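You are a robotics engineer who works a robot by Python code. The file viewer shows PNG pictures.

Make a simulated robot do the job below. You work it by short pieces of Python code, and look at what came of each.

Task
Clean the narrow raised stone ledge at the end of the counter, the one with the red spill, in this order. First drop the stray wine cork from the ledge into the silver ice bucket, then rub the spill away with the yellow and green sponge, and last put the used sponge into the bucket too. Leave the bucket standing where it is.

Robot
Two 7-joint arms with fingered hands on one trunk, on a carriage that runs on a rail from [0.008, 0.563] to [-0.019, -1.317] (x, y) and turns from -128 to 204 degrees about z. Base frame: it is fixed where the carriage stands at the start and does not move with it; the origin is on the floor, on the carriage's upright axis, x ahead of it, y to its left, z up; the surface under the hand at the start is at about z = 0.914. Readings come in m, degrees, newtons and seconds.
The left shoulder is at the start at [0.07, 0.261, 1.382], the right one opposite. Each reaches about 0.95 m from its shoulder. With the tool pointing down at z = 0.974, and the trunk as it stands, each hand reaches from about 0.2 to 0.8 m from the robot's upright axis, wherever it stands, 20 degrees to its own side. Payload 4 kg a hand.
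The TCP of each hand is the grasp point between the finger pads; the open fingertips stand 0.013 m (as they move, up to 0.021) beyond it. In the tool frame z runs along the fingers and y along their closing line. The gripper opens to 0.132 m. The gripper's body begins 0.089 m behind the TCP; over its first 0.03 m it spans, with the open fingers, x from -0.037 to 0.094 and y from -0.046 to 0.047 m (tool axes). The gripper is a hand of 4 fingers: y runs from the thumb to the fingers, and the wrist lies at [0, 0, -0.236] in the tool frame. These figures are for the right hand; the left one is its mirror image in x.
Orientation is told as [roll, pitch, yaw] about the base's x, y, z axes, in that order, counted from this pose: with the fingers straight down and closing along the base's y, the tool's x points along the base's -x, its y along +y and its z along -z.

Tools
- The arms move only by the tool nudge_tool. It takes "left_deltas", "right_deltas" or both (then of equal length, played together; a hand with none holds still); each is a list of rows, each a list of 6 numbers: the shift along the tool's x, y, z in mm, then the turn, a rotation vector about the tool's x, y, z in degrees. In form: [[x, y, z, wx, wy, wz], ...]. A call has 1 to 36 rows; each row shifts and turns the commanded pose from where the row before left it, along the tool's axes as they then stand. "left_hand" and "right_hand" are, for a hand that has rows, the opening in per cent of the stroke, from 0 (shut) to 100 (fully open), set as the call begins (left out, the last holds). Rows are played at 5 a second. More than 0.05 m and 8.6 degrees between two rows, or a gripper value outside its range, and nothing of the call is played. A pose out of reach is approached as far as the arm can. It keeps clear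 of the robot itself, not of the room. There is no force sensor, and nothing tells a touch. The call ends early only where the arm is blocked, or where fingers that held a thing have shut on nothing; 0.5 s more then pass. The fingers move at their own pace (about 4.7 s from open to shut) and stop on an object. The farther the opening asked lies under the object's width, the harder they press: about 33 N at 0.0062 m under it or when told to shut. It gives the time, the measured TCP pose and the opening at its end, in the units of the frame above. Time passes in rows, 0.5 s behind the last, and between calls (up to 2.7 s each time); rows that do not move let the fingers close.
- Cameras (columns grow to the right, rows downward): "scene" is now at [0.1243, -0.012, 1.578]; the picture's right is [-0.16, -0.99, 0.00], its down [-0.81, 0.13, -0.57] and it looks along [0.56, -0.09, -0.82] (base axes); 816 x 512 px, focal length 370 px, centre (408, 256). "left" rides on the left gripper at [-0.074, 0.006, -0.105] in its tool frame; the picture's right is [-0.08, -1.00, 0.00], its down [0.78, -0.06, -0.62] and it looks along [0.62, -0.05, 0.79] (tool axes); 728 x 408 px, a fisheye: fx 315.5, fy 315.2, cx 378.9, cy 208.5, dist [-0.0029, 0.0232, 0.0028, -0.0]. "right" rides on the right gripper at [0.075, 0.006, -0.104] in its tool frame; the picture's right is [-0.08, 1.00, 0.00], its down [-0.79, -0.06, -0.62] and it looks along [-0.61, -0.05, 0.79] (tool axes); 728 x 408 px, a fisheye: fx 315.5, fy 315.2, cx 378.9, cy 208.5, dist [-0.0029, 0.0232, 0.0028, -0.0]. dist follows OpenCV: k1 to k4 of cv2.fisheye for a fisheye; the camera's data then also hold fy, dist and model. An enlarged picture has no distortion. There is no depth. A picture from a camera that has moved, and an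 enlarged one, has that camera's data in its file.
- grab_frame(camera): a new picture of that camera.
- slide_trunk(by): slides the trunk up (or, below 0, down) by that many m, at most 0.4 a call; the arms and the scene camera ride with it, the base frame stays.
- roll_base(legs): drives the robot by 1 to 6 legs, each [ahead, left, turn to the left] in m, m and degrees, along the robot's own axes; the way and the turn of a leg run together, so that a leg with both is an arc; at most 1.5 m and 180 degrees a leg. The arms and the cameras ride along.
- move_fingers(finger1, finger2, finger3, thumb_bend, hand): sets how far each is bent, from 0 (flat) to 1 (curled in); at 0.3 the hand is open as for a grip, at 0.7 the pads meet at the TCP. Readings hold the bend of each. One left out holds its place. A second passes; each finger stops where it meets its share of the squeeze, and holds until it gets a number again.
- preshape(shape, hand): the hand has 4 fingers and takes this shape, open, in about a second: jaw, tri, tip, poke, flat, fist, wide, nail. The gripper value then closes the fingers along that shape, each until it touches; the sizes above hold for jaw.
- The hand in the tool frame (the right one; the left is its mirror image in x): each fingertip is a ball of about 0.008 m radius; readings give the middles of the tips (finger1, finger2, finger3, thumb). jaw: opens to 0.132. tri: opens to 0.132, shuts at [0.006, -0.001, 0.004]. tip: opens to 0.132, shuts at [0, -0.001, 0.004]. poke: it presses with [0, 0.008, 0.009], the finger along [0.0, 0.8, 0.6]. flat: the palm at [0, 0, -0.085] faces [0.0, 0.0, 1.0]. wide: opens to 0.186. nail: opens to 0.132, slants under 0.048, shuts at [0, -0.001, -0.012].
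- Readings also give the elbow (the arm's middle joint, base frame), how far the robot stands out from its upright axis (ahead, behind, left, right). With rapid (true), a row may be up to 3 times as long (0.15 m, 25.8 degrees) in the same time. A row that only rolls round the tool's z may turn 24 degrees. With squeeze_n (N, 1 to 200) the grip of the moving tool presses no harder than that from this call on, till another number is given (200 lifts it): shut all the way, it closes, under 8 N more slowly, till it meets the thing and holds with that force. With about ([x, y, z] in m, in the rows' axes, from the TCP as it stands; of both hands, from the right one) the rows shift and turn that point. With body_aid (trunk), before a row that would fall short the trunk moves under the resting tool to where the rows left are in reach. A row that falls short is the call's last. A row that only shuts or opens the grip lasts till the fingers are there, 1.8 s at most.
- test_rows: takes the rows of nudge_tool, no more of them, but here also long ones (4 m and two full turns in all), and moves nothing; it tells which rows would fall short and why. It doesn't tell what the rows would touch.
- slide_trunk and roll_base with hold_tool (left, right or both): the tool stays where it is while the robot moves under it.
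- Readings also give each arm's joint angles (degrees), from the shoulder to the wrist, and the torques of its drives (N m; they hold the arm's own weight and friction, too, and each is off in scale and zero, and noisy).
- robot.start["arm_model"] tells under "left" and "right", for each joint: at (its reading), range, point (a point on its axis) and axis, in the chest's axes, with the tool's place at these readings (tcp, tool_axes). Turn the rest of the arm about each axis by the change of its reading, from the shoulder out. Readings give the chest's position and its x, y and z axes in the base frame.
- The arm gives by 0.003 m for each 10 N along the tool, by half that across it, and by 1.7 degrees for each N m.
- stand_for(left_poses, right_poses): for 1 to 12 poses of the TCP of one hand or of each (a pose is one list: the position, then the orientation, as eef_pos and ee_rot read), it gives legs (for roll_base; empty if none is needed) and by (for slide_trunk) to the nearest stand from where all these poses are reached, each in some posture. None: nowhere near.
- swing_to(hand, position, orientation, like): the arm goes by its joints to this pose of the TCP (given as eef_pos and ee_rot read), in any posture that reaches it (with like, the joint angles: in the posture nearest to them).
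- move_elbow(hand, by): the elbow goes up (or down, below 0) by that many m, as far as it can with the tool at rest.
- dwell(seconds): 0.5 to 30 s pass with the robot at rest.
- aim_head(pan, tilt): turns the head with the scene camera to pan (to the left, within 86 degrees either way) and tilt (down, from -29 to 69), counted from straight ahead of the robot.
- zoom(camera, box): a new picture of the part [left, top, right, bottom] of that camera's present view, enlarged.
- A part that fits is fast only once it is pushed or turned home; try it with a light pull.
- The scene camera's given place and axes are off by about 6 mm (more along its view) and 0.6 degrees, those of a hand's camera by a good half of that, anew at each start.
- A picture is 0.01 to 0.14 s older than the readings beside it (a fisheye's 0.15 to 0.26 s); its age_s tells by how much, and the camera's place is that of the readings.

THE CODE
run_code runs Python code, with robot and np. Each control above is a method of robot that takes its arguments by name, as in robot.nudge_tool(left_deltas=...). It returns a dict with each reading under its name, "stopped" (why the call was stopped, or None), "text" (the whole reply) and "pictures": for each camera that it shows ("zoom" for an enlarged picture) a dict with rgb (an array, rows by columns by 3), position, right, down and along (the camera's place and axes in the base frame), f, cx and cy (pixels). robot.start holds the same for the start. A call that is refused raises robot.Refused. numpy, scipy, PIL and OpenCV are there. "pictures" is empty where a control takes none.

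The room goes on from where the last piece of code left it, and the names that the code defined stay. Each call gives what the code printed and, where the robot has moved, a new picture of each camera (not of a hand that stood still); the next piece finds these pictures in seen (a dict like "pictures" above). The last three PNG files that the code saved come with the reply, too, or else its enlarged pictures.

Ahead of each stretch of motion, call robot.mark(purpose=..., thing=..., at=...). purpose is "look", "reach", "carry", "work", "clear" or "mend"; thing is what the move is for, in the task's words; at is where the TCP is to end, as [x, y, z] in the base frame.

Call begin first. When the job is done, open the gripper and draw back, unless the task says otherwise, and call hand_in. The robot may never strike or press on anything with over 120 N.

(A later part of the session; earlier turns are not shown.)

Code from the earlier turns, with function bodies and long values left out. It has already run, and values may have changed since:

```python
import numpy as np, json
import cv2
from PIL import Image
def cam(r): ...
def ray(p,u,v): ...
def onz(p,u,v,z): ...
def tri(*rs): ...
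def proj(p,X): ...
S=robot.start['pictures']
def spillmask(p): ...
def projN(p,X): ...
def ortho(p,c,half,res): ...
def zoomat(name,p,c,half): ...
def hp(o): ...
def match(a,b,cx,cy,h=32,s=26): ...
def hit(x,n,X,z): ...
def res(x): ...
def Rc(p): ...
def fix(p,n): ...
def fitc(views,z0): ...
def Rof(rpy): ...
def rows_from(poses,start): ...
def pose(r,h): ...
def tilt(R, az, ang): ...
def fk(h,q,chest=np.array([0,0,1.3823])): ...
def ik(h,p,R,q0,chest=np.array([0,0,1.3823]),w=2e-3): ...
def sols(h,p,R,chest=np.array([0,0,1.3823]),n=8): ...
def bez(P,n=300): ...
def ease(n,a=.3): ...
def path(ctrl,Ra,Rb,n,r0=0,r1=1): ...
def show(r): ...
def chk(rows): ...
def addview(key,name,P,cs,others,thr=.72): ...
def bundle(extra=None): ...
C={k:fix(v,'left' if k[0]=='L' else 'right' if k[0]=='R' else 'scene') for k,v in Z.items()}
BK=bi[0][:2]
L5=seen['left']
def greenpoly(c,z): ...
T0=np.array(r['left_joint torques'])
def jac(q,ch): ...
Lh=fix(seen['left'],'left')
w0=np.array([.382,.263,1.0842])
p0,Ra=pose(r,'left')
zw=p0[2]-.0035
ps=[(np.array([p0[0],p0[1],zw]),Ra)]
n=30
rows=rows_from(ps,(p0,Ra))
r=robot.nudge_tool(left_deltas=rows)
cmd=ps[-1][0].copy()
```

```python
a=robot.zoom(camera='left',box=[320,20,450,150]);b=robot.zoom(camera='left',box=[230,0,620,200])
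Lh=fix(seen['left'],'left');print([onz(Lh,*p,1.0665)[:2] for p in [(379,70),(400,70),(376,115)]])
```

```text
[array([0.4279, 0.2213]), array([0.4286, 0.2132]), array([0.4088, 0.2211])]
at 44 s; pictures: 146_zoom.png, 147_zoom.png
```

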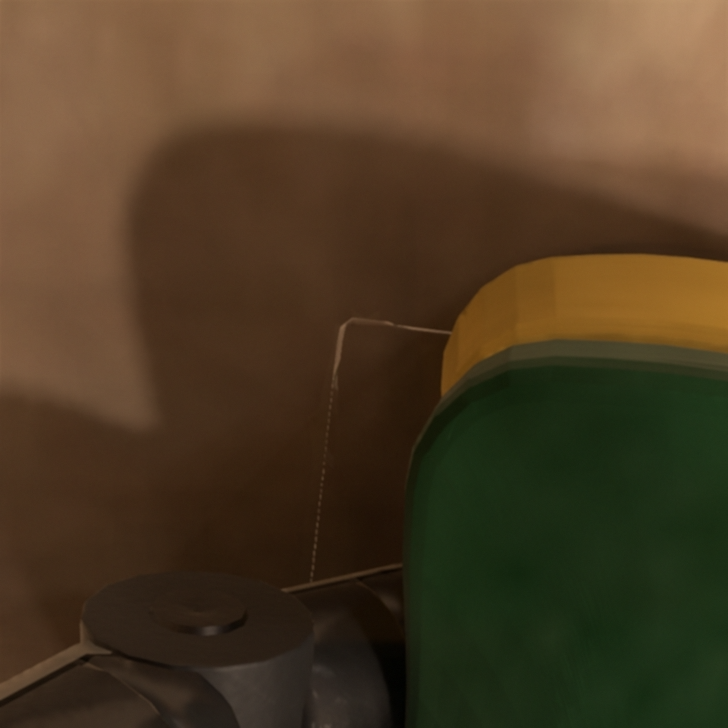

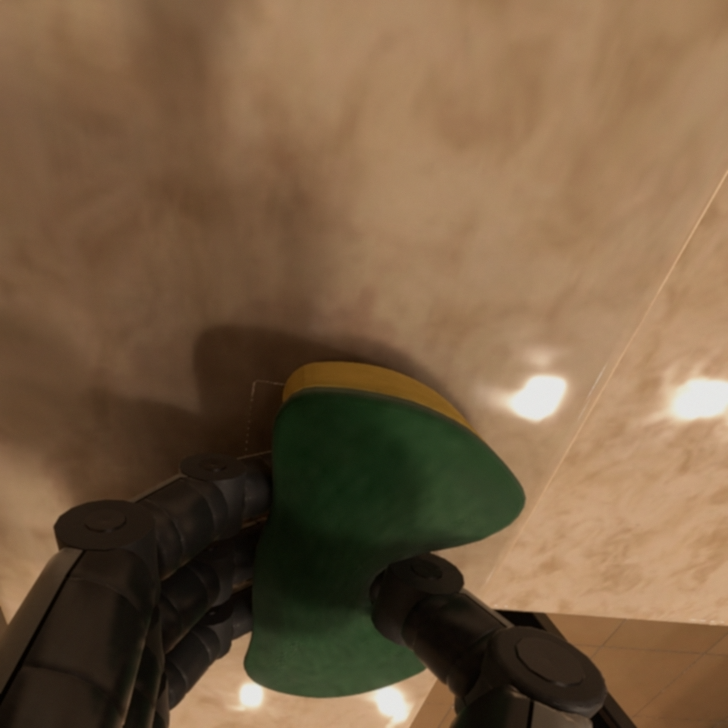

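```python
SPC=(.425,.22,1.0665)
OUT=np.array([onz(C['spill3'],*p,1.0665) for p in [(308,250),(335,213),(385,195),(470,210),(500,226),(509,247),(497,274),(470,291),(362,331),(335,305)]])
def chroma(c,half=.08):
    o=ortho(c,SPC,half,.0004);f=cv2.GaussianBlur(o.astype(np.float32),(0,0),2.5)+1
    l=np.log(f);k=l[...,0]-l[...,1]-.8*(l[...,1]-l[...,2])
    ok=o.sum(-1)>100;m=np.median(k[ok]) if ok.any() else 0
    v=cv2.applyColorMap(np.clip((k-m)/.2*255+60,0,255).astype(np.uint8),cv2.COLORMAP_JET)[...,::-1].copy()
    uv=np.stack([(SPC[1]-OUT[:,1]+half)/.0004,(SPC[0]-OUT[:,0]+half)/.0004],1).astype(np.int32)
    cv2.polylines(v,[uv],True,(255,255,255),1);return np.vstack([o,v]),k-m
sz=robot.zoom(camera='scene',box=[225,215,345,300])
ims=[chroma(c) for c in [C['spill3'],fix(sz,'scene'),fix(b,'left')]]
print([float(k[200,200].round(3)) for _,k in ims],[float(k[150,220].round(3)) for _,k in ims])
Image.fromarray(np.hstack([i for i,_ in ims])).save('ch.png')
```

```text
[0.3790000081062317, 0.04699999839067459, -0.00800000037997961] [0.3610000014305115, -0.6399999856948853, 0.03500000014901161]
at 44 s; pictures: ch.png
```

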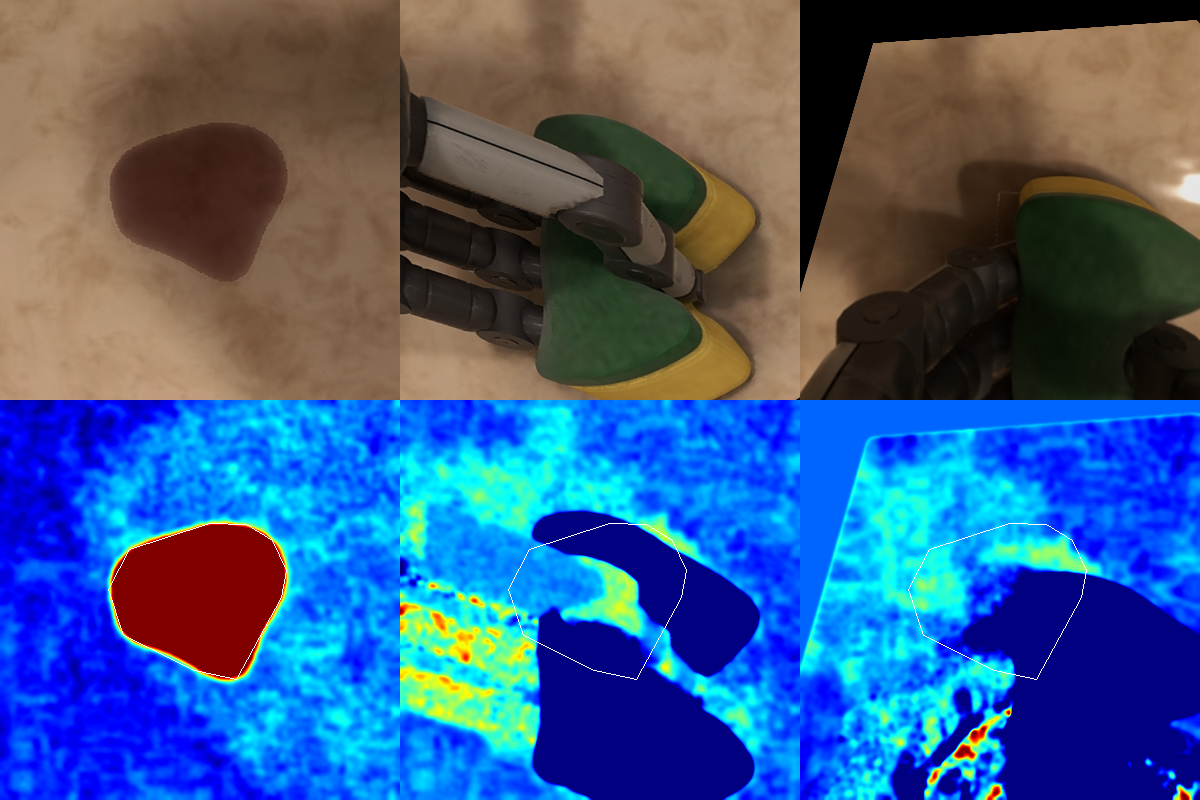

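```python
p0=cmd.copy();zw2=zw-.0005;ps=[]
for i in range(1,36):
    xx=.426-.042*np.cos(np.pi*i/5);yy=.2146+.058*np.clip((i-3)/29,0,1)
    ps.append((np.array([xx,yy,zw2]),Ra))
robot.mark(purpose='work',thing='red spill',at=ps[-1][0].tolist())
r=robot.nudge_tool(left_deltas=rows_from(ps,(p0,Ra)));show(r);cmd=ps[-1][0].copy()
if not r['stopped']:
    way=np.array([.53,.15,1.165])
    robot.mark(purpose='carry',thing='used sponge',at=way.tolist())
    r=robot.nudge_tool(left_deltas=rows_from(path([cmd,cmd+[0,0,.08],way],Ra,Ra,9),(cmd,Ra)));show(r)
    sz=robot.zoom(camera='scene',box=[215,215,355,300])
    Lw=robot.grab_frame(camera='left')['pictures']['left'];lz=zoomat('left',Lw,SPC,.08)
    ims=[chroma(c) for c in [C['spill3'],fix(sz,'scene'),fix(lz,'left')]]
    Image.fromarray(np.hstack([i for i,_ in ims])).save('ch.png');Image.fromarray(cam(sz)['rgb']).save('sz.png')
```

```text
stopped None t 51.3
  left_eef_pos [0.4706, 0.2719, 1.0832]
  left_ee_rot [-0.2, 0.2, -0.2]
  left_width 0.0196
  left_bend [0.74, 0.73, 0.74, 0.52]
  left_fingertips [[-0.0235, -0.003, 0.0041], [-0.0003, -0.0016, 0.0045], [0.0234, -0.0014, 0.0036], [-0.0006, -0.0371, 0.002]]
  left_joint angles [90.0, 82.6, -100.2, 82.3, -88.4, 80.1, -90.6]
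  left_joint torques [10.65, 1.69, 9.1, -1.52, 0.52, -0.46, 0.12]
  left_elbow [0.1453, 0.3054, 1.3766]
  chest position [-0.0051, -0.3225, 1.3836]
  robot x, y, heading [-0.0031, -0.3234, -0.3]
stopped None t 53.5
  left_eef_pos [0.5328, 0.148, 1.164]
  left_ee_rot [0.0, 0.1, -0.1]
  left_width 0.0196
  left_bend [0.74, 0.73, 0.74, 0.52]
  left_fingertips [[-0.0235, -0.003, 0.0041], [-0.0003, -0.0016, 0.0045], [0.0234, -0.0014, 0.0036], [-0.0006, -0.0371, 0.002]]
  left_joint angles [94.2, 69.4, -92.8, 86.4, -88.6, 91.3, -73.1]
  left_joint torques [14.52, 0.93, 9.57, -1.49, 0.91, -0.14, 0.06]
  left_elbow [0.226, 0.2761, 1.3931]
  chest position [-0.005, -0.3223, 1.3836]
  robot x, y, heading [-0.0031, -0.3234, -0.3]
at 53 s; pictures: scene, left, ch.png, sz.png
```

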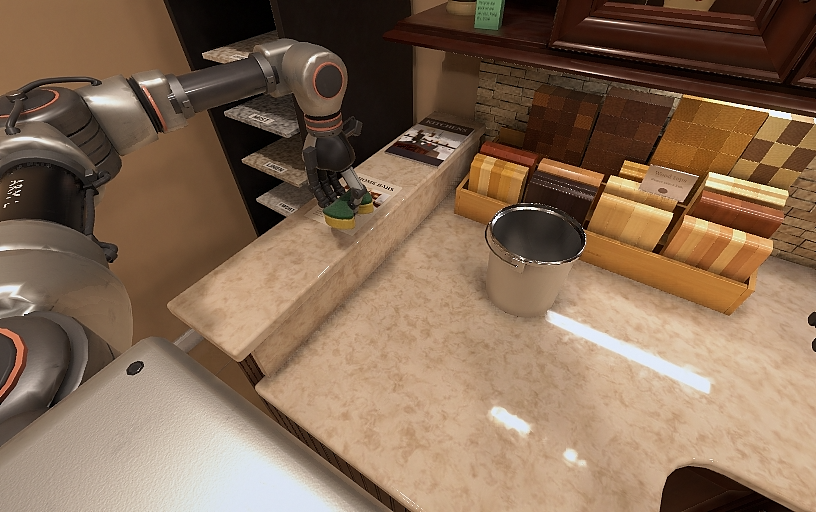

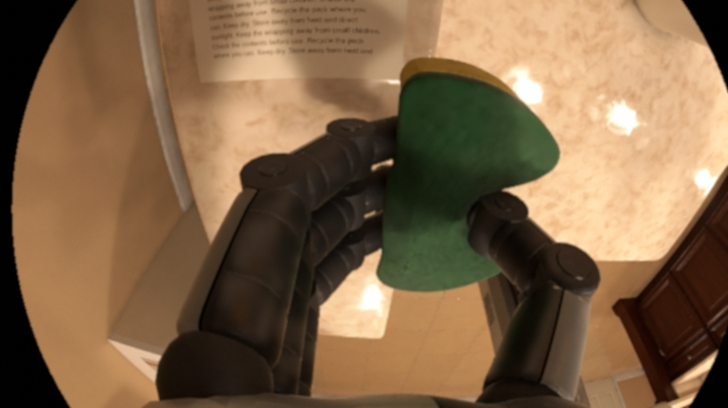

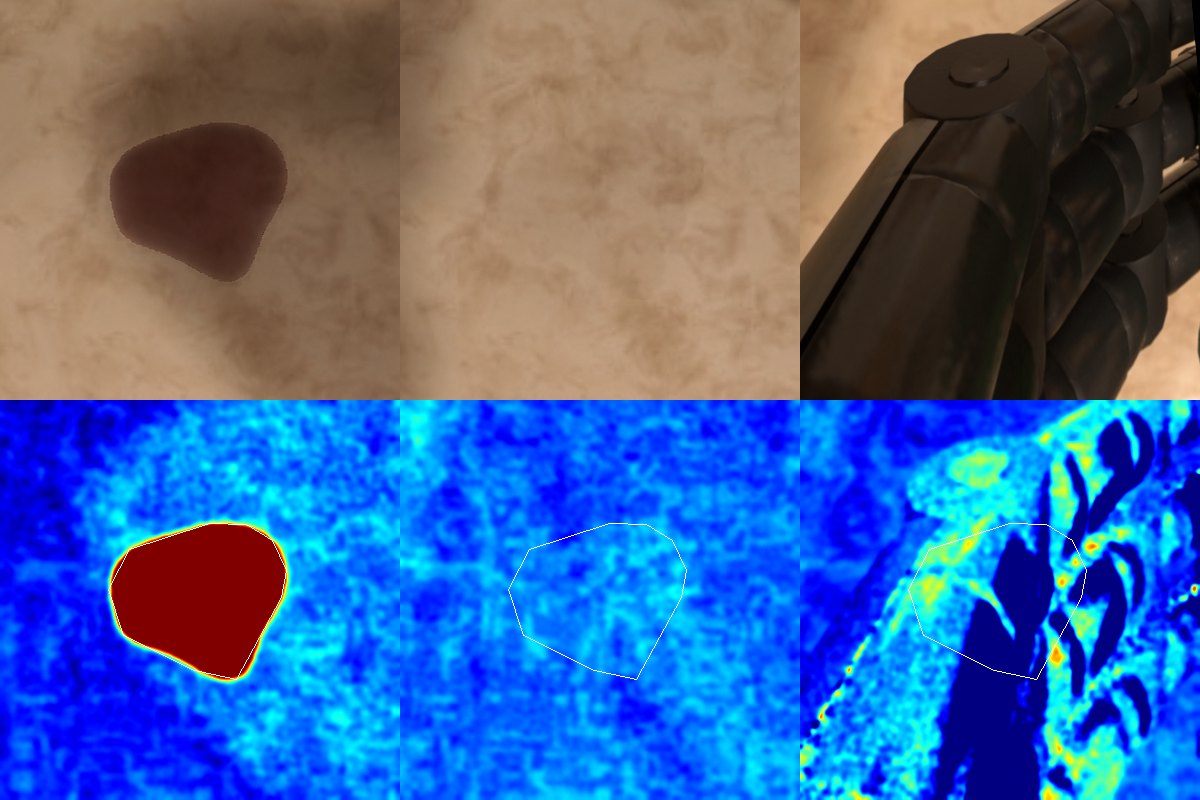

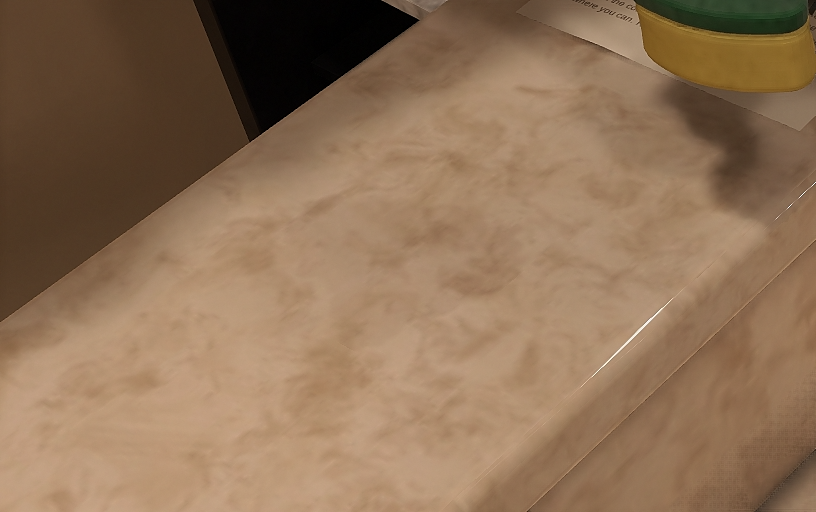

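```python
acc=[]
for bx in [[235,225,335,295],[230,222,340,298],[238,226,332,292],[225,220,345,300]]:
    zc=fix(robot.zoom(camera='scene',box=bx),'scene');acc.append(ortho(zc,SPC,.08,.0004).astype(np.float32))
valid=np.all([a.sum(-1)>150 for a in acc],0);valid=cv2.erode(valid.astype(np.uint8),np.ones((15,15)))>0
now=np.mean(acc,0);bef=ortho(fix(S['scene'],'scene'),SPC,.08,.0004).astype(np.float32)
befz=ortho(C['cork'],SPC,.08,.0004).astype(np.float32)
uv=np.stack([(SPC[1]-OUT[:,1]+.08)/.0004,(SPC[0]-OUT[:,0]+.08)/.0004],1).astype(np.int32)
M=cv2.fillPoly(np.zeros((400,400),np.uint8),[uv],1);Mo=cv2.dilate(M,np.ones((31,31)))==0
def resid(o,ok):
    l=np.log(cv2.GaussianBlur(o,(0,0),3)+1);y=l[...,0]-l[...,1]
    gy,gx=np.mgrid[:400,:400]/400
    A=np.stack([l[...,1]-l[...,2],np.ones((400,400)),gx,gy],-1)
    w=np.linalg.lstsq(A[ok&Mo],y[ok&Mo],rcond=None)[0];e=y-A@w
    print(w,'inside',e[(M>0)&ok].mean().round(4),'max',e[(M>0)&ok].max().round(4),'outside sd',e[ok&Mo].std().round(4))
    v=cv2.applyColorMap(np.clip(e/.05*255+90,0,255).astype(np.uint8),cv2.COLORMAP_JET)[...,::-1].copy();cv2.polylines(v,[uv],True,(255,255,255),1)
    m=o[ok&Mo].mean(0);en=np.clip(128+(o/m-1)*300+((o/m)-(o/m).mean(-1,keepdims=True))*1200,0,255).astype(np.uint8)
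    return np.vstack([en,v])
okb=cv2.erode((befz.sum(-1)>100).astype(np.uint8),np.ones((21,21)))>0
Image.fromarray(np.hstack([resid(befz,okb),resid(now,valid)])).save('ch.png')
```

```text
[0.5827 0.061  0.0018 0.0051] inside 0.3069 max 0.3977 outside sd 0.0066
[ 0.6238  0.0564 -0.002   0.0042] inside 0.0077 max 0.0347 outside sd 0.0073
at 53 s; pictures: ch.png
```

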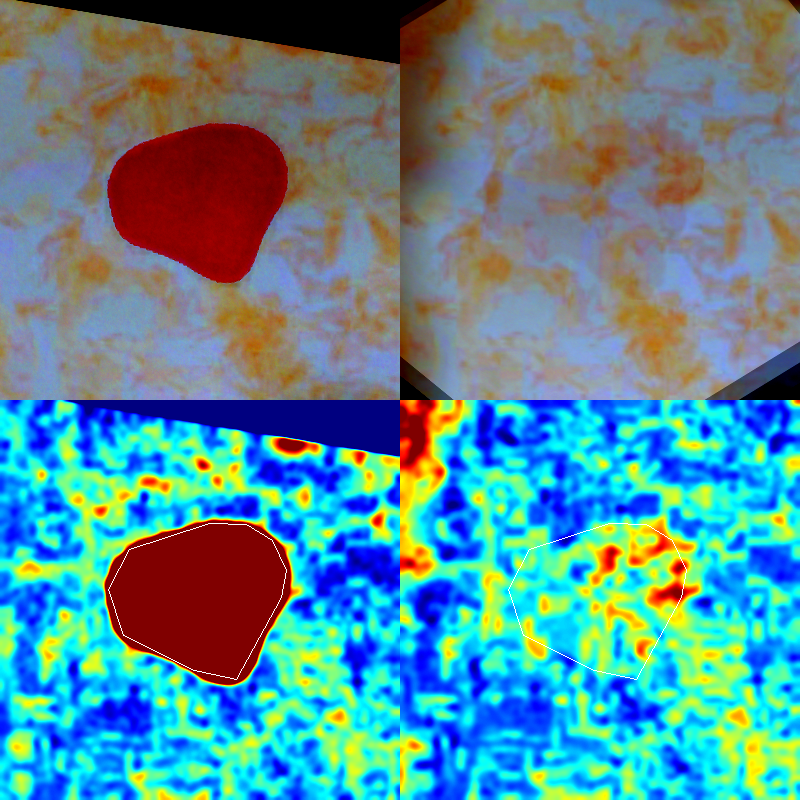

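```python
zw3=zw2-.001;s0=np.array([.388,.272,zw3])
ps=path([way,[.41,.255,1.165],s0+[0,0,.04],s0],Ra,Ra,11)
for i in range(1,17): ps.append((np.array([.427-.039*np.cos(np.pi*i/4),.272-.032*i/16,zw3]),Ra))
ps2=[(np.array([.427-.039*np.cos(np.pi*i/4),.240-.041*min(1,i/32),zw3]),Ra) for i in range(1,37)]
robot.mark(purpose='work',thing='red spill',at=ps2[-1][0].tolist())
r=robot.nudge_tool(left_deltas=rows_from(ps,(way,Ra)));show(r);cmd=ps[-1][0]
if not r['stopped'] and r['left_joint torques'][2]>3:
    r=robot.nudge_tool(left_deltas=rows_from(ps2,(cmd,Ra)));show(r);cmd=ps2[-1][0]
    if not r['stopped']:
        way=np.array([.535,.10,1.165])
        robot.mark(purpose='carry',thing='used sponge',at=way.tolist())
        r=robot.nudge_tool(left_deltas=rows_from(path([cmd,cmd+[0,0,.08],way],Ra,Ra,8),(cmd,Ra)));show(r)
        prev=now.copy();acc=[]
        for bx in [[235,225,335,295],[230,222,340,298],[238,226,332,292],[225,220,345,300]]:
            zc=fix(robot.zoom(camera='scene',box=bx),'scene');acc.append(ortho(zc,SPC,.08,.0004).astype(np.float32))
        now=np.mean(acc,0)
        Image.fromarray(np.hstack([resid(prev,valid),resid(now,valid)])).save('ch.png');Image.fromarray(zc['rgb']).save('sz.png')
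```

```text
stopped None t 59.3
  left_eef_pos [0.3924, 0.2379, 1.0823]
  left_ee_rot [-0.2, -0.3, 0.0]
  left_width 0.0196
  left_bend [0.74, 0.73, 0.74, 0.52]
  left_fingertips [[-0.0235, -0.003, 0.0041], [-0.0003, -0.0016, 0.0045], [0.0234, -0.0014, 0.0036], [-0.0002, -0.0354, 0.0025]]
  left_joint angles [84.7, 93.9, -95.1, 100.9, -91.4, 79.4, -82.7]
  left_joint torques [3.12, 3.44, 5.19, -0.82, 0.6, 0.83, -0.09]
  left_elbow [0.0725, 0.3113, 1.3782]
  chest position [-0.0044, -0.3224, 1.3796]
  robot x, y, heading [-0.0031, -0.3233, -0.3]
stopped None t 66.8
  left_eef_pos [0.4663, 0.1997, 1.0825]
  left_ee_rot [-0.3, 0.4, -0.3]
  left_width 0.0196
  left_bend [0.74, 0.73, 0.74, 0.52]
  left_fingertips [[-0.0228, -0.0032, 0.0031], [-0.0003, -0.0016, 0.0045], [0.0234, -0.0014, 0.0036], [0.0002, -0.0372, 0.0021]]
  left_joint angles [88.0, 80.7, -97.9, 92.6, -90.4, 80.3, -78.2]
  left_joint torques [10.7, 2.0, 9.05, -1.88, 0.31, -0.53, 0.1]
  left_elbow [0.1557, 0.3023, 1.3732]
  chest position [-0.0066, -0.3217, 1.3832]
  robot x, y, heading [-0.0031, -0.3234, -0.3]
stopped None t 68.8
  left_eef_pos [0.5342, 0.0989, 1.1645]
  left_ee_rot [0.0, 0.1, -0.1]
  left_width 0.0196
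  left_bend [0.74, 0.73, 0.74, 0.52]
  left_fingertips [[-0.0231, -0.0022, 0.0041], [-0.0003, -0.0016, 0.0045], [0.0234, -0.0014, 0.0036], [0.0002, -0.0372, 0.0021]]
  left_joint angles [96.1, 65.7, -95.6, 90.0, -87.4, 90.0, -65.8]
  left_joint torques [15.47, 0.11, 10.0, -0.97, 0.92, -0.13, 0.04]
  left_elbow [0.2454, 0.2674, 1.4004]
  chest position [-0.0053, -0.3218, 1.3833]
  robot x, y, heading [-0.0031, -0.3233, -0.3]
[ 0.6238  0.0564 -0.002   0.0042] inside 0.0077 max 0.0347 outside sd 0.0073
[ 0.6963  0.0557 -0.0211 -0.002 ] inside -0.0057 max 0.0165 outside sd 0.0096
at 69 s; pictures: scene, left, ch.png, sz.png
```

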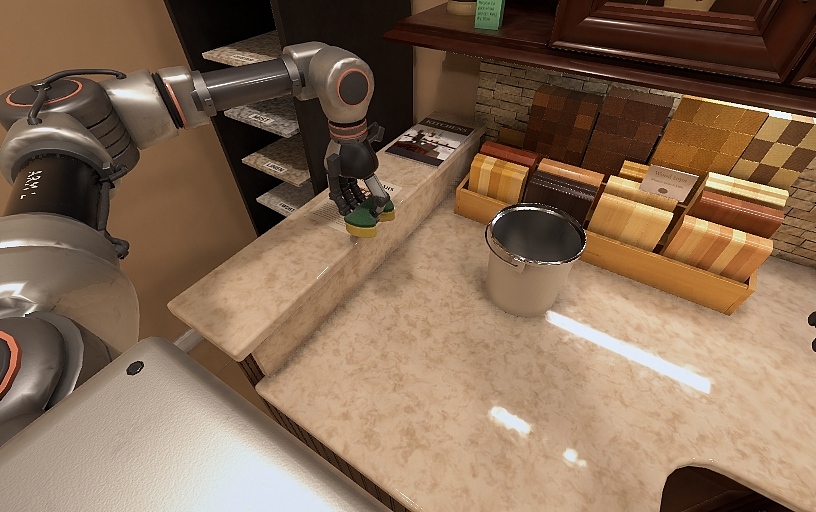

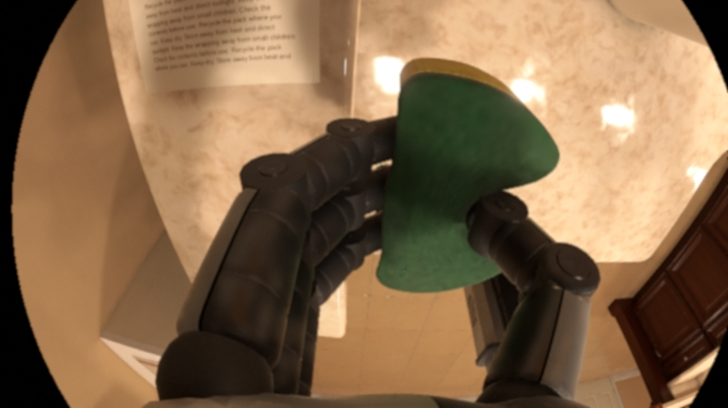

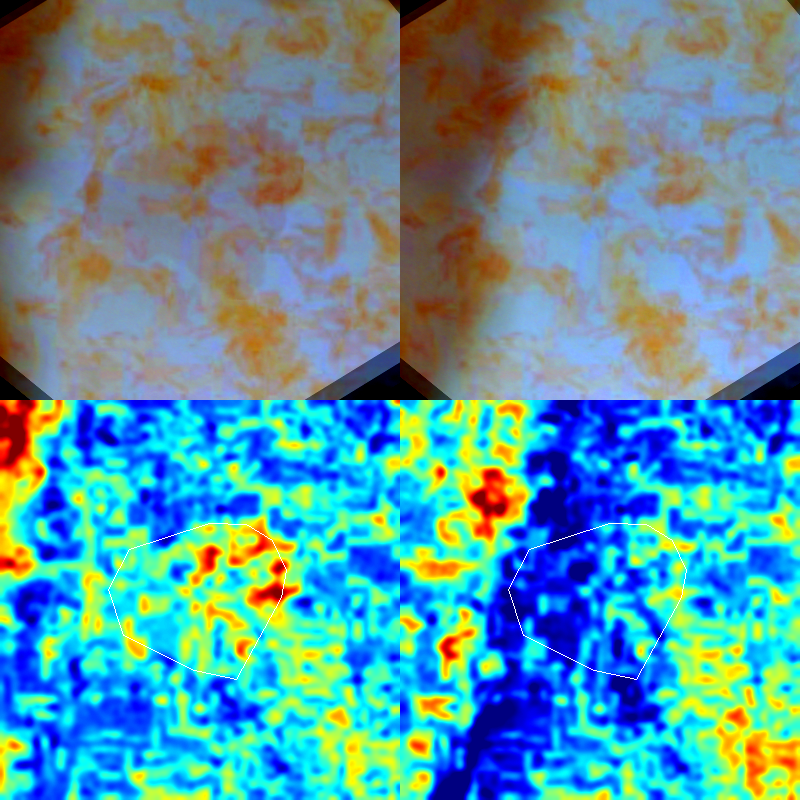

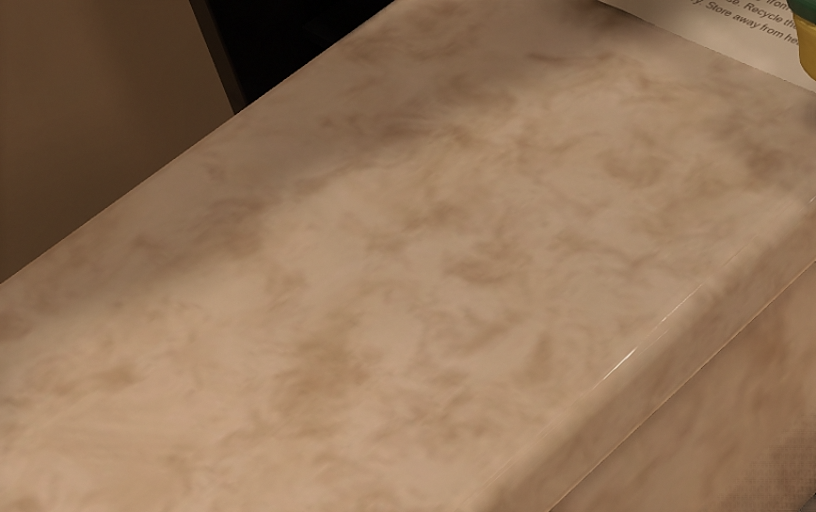

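```python
p,R=pose(r,'left');Lc=fix(seen['left'],'left')
def toolpt(u,v,axis,val):
    o,d=ray(Lc,u,v);o=R.T@(o-p);d=R.T@d;return o+d*(val-o[axis])/d[axis]
print('open .087: thumb PIP',toolpt(584,274,0,-.01),'outer',toolpt(612,287,0,-.01),'finger PIP',toolpt(160,188,0,-.033),'outer',toolpt(130,195,0,-.033))
print('now: thumb outer',toolpt(598,275,0,-.01),'finger outer',toolpt(241,178,0,-.033))
print('sponge',np.array([toolpt(u,v,2,-.008) for u,v in [(408,80),(470,80),(530,110),(560,155),(378,275),(420,291),(495,275)]]))
# rim as seen by the hand camera during the cork drop
C['L5']=fix(L5,'left')
print([np.linalg.norm(onz(C['L5'],*q,1.087)[:2]-BK).round(4) for q in [(192,130),(230,30),(600,40),(649,150),(620,280),(400,371)]])
```

```text
open .087: thumb PIP [-0.01   -0.0599 -0.0522] outer [-0.01   -0.0688 -0.0579] finger PIP [-0.033   0.0549 -0.0532] outer [-0.033   0.0623 -0.0565]
now: thumb outer [-0.01   -0.0655 -0.0528] finger outer [-0.033   0.0352 -0.0477]
sponge [[-0.0462 -0.0035 -0.008 ]
 [-0.0487 -0.0229 -0.008 ]
 [-0.042  -0.0462 -0.008 ]
 [-0.0268 -0.0649 -0.008 ]
 [ 0.0443 -0.0008 -0.008 ]
 [ 0.0556 -0.0228 -0.008 ]
 [ 0.0418 -0.0589 -0.008 ]]
[np.float64(0.0853), np.float64(0.087), np.float64(0.0856), np.float64(0.0864), np.float64(0.0877), np.float64(0.0853)]
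at 69 s; pictures: none, as the robot has not moved
```

```python
p0,Ra=pose(r,'left');Rb=tilt(Rof([0,0,0]),0,8);end=np.array([BK[0]+.003,BK[1]+.005,1.04])
top=np.array([end[0]-.001,end[1],1.115])
B=np.vstack([bez([p0,[.68,-.12,1.18],[end[0]-.002,end[1],1.205],top]),bez([top,end])[1:]])
ps=path(B,Ra,Rb,20,0,.65);print(np.array([q for q,_ in ps])[7:])
rows=rows_from(ps,(p0,Ra));ok=chk(rows)
```

```text
[[ 0.6308 -0.0449  1.1764]
 [ 0.6475 -0.0695  1.1783]
 [ 0.6643 -0.094   1.1796]
 [ 0.6812 -0.1185  1.1798]
 [ 0.6982 -0.1429  1.1778]
 [ 0.7148 -0.1665  1.1707]
 [ 0.7283 -0.1851  1.1525]
 [ 0.7335 -0.1919  1.1245]
 [ 0.7341 -0.1922  1.097 ]
 [ 0.7344 -0.1922  1.0734]
 [ 0.7346 -0.1922  1.0553]
 [ 0.7348 -0.1922  1.0439]
 [ 0.7348 -0.1922  1.04  ]]
rows 20 max mm 29.8 deg 0.8
every row is in reach
left fingertips at the last pose, as now bent (base frame): [[0.76, -0.194, 1.038], [0.738, -0.192, 1.034], [0.715, -0.193, 1.031], [0.737, -0.228, 1.037]]
at 69 s; pictures: scene
```

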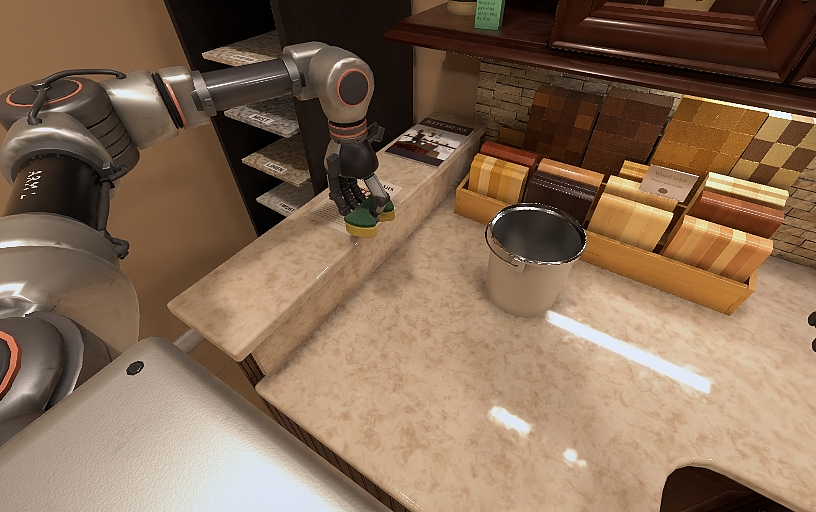

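```python
robot.mark(purpose='carry',thing='used sponge',at=end.tolist())
r=robot.nudge_tool(left_deltas=rows);show(r)
a=robot.zoom(camera='scene',box=[470,170,610,320])
```

```text
stopped None t 73.3
  left_eef_pos [0.7372, -0.1915, 1.0385]
  left_ee_rot [-0.2, -8.2, 0.0]
  left_width 0.0196
  left_bend [0.74, 0.73, 0.74, 0.52]
  left_fingertips [[-0.0231, -0.0022, 0.0041], [-0.0003, -0.0016, 0.0045], [0.0234, -0.0014, 0.0036], [0.0002, -0.0372, 0.0021]]
  left_joint angles [83.0, 12.9, -95.8, 40.6, -92.8, 72.8, -61.1]
  left_joint torques [25.6, 1.69, 6.89, -1.39, 0.68, -0.28, 0.06]
  left_elbow [0.4317, -0.008, 1.3328]
  chest position [-0.005, -0.3222, 1.383]
  robot x, y, heading [-0.0031, -0.3234, -0.3]
at 73 s; pictures: scene, left, 170_zoom.png
```

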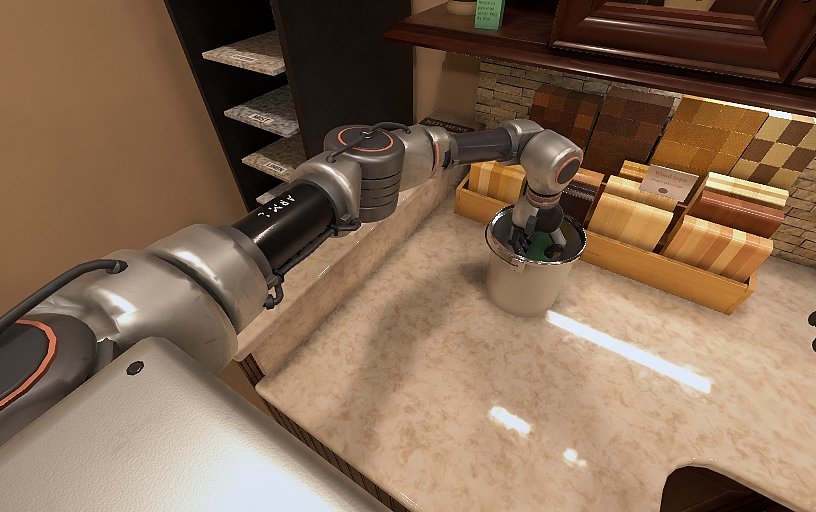

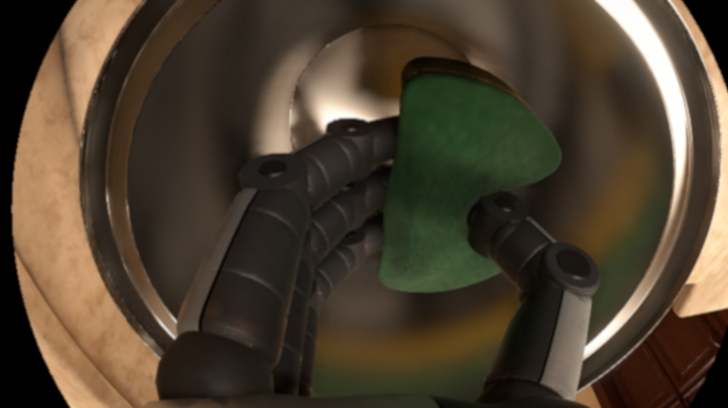

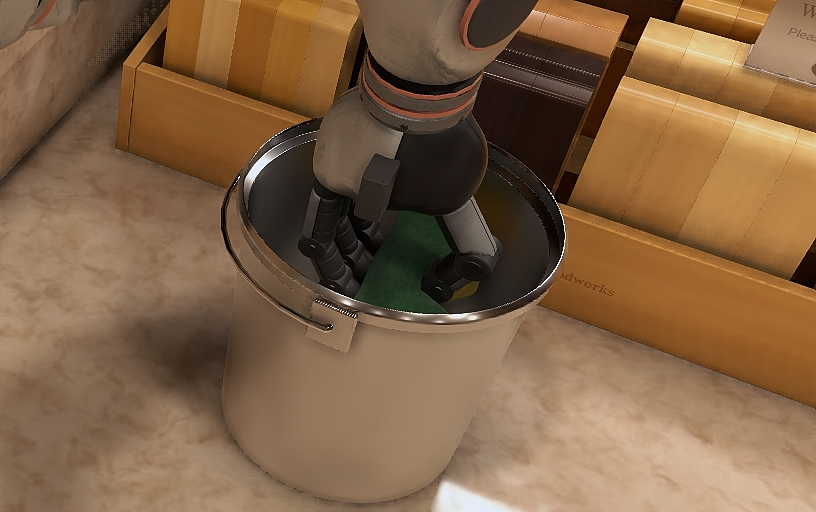

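```python
robot.mark(purpose='clear',thing='used sponge',at=end.tolist())
r=robot.nudge_tool(left_deltas=[[0]*6],left_hand=60);show(r)
```

```text
stopped None t 74.5
  left_eef_pos [0.7373, -0.1913, 1.0388]
  left_ee_rot [-0.2, -8.3, 0.0]
  left_width 0.081
  left_bend [0.46, 0.46, 0.46, 0.45]
  left_fingertips [[-0.0229, 0.0481, 0.0043], [-0.0003, 0.0482, 0.0053], [0.023, 0.0481, 0.0051], [0.0001, -0.0491, 0.003]]
  left_joint angles [83.0, 13.0, -95.8, 40.6, -92.8, 72.8, -61.1]
  left_joint torques [25.62, 1.35, 6.82, -1.76, 0.65, -0.23, 0.0]
  left_elbow [0.4317, -0.008, 1.3328]
  chest position [-0.0051, -0.322, 1.383]
  robot x, y, heading [-0.0031, -0.3234, -0.3]
at 74 s; pictures: scene, left
```

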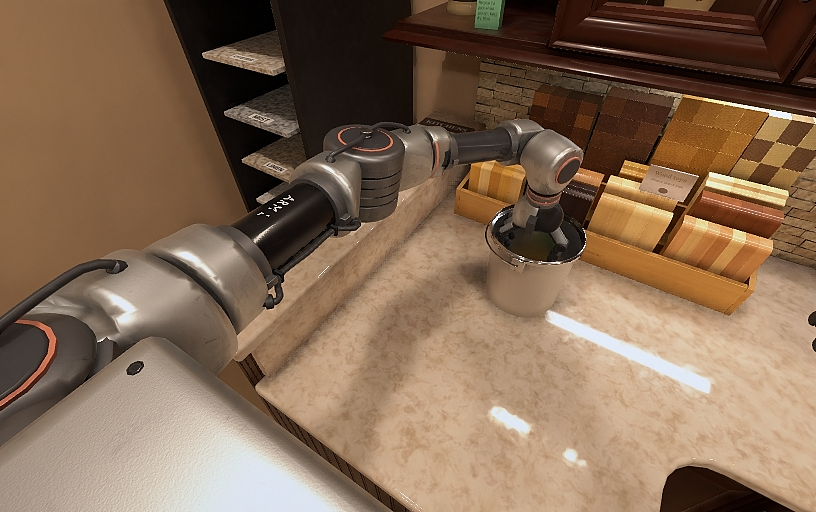

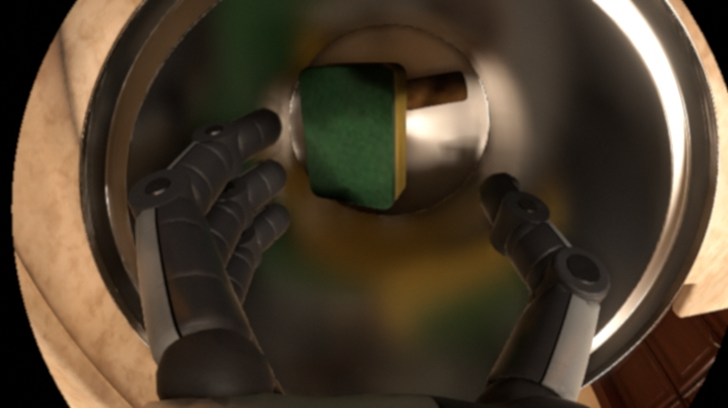

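```python
a=robot.zoom(camera='left',box=[260,0,520,240])
p0,Ra=pose(r,'left');top=p0+[-.003,-.001,.075];fin=np.array([.46,-.13,1.22])
B=np.vstack([bez([p0,top]),bez([top,top+[-.004,0,.085],[.62,-.17,1.21],fin])[1:]])
ps=path(B,Ra,Ra,16);rows=rows_from(ps,(p0,Ra))
if chk(rows):
    robot.mark(purpose='clear',thing='used sponge',at=fin.tolist())
    r=robot.nudge_tool(left_deltas=rows);show(r)
    b=robot.zoom(camera='scene',box=[470,190,600,320]);c=robot.zoom(camera='scene',box=[165,160,400,365])
```

```text
rows 16 max mm 32.0 deg 0.0
every row is in reach
left fingertips at the last pose, as now bent (base frame): [[0.483, -0.083, 1.219], [0.46, -0.083, 1.216], [0.438, -0.083, 1.212], [0.46, -0.18, 1.218]]
stopped None t 78.1
  left_eef_pos [0.459, -0.1298, 1.2213]
  left_ee_rot [-0.2, -8.3, 0.1]
  left_width 0.081
  left_bend [0.46, 0.46, 0.46, 0.45]
  left_fingertips [[-0.0229, 0.0481, 0.0043], [-0.0003, 0.0482, 0.0053], [0.023, 0.0481, 0.0051], [0.0001, -0.0491, 0.003]]
  left_joint angles [104.1, 47.0, -93.8, 115.5, -86.1, 88.7, -21.6]
  left_joint torques [16.26, -0.26, 8.93, -3.02, 0.72, -0.01, 0.07]
  left_elbow [0.3345, 0.1901, 1.4466]
  chest position [-0.005, -0.3209, 1.3815]
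  robot x, y, heading [-0.0031, -0.3234, -0.3]
at 78 s; pictures: scene, left, 174_zoom.png, 177_zoom.png, 178_zoom.png
```

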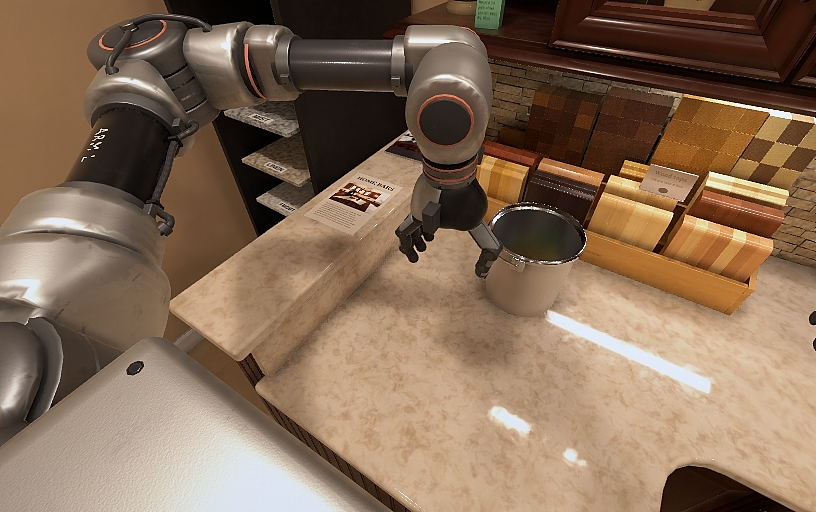

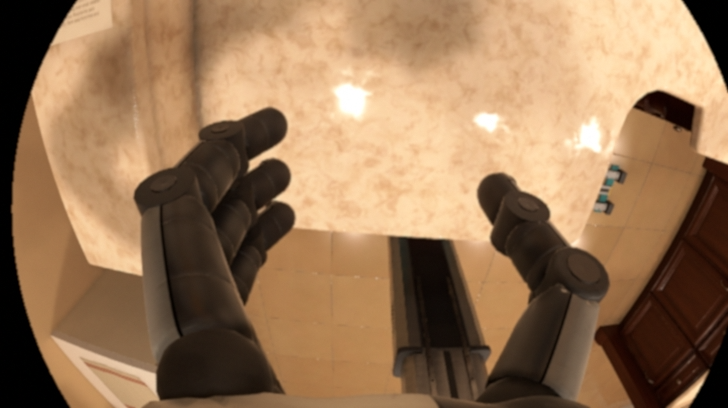

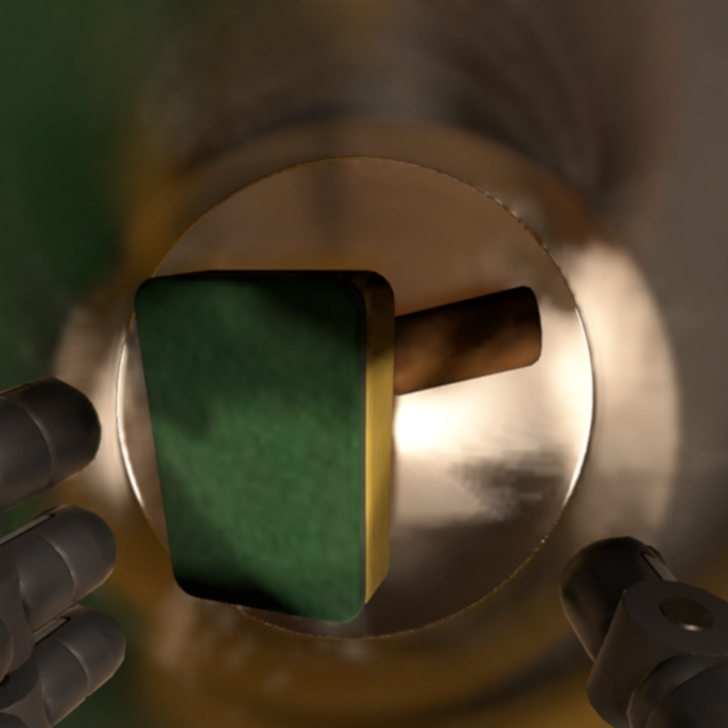

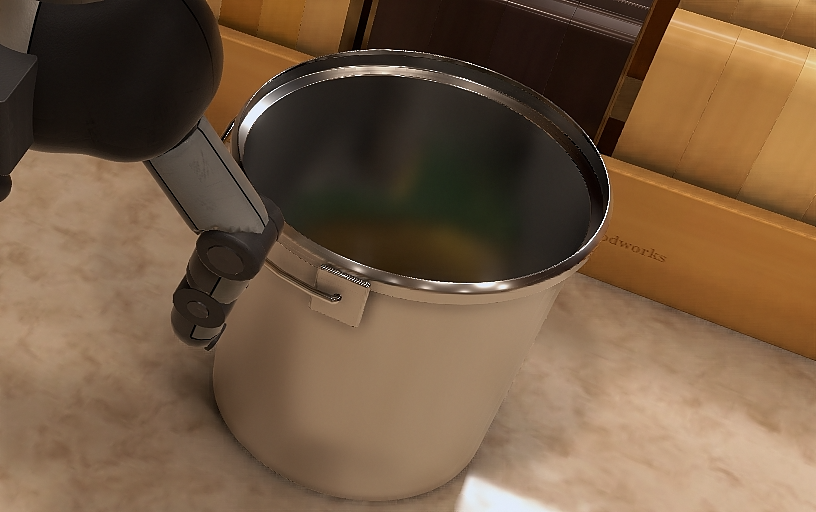

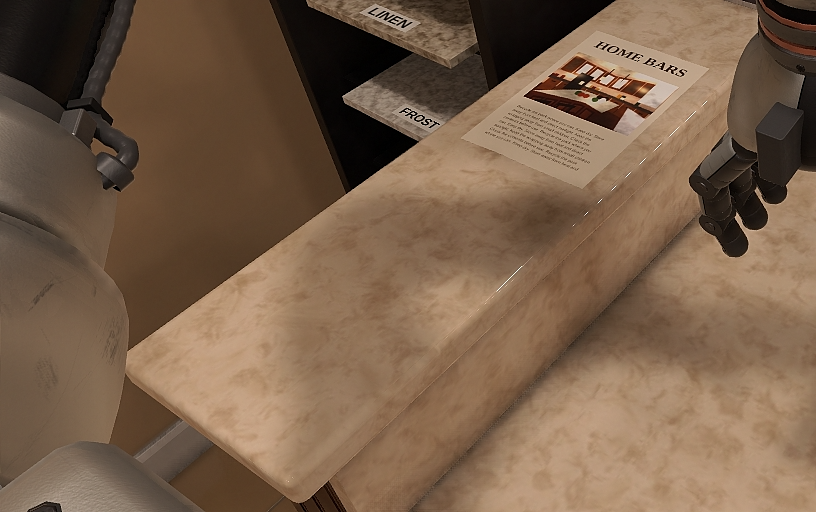

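Request:
hand_in()

```text
Handed in.
```

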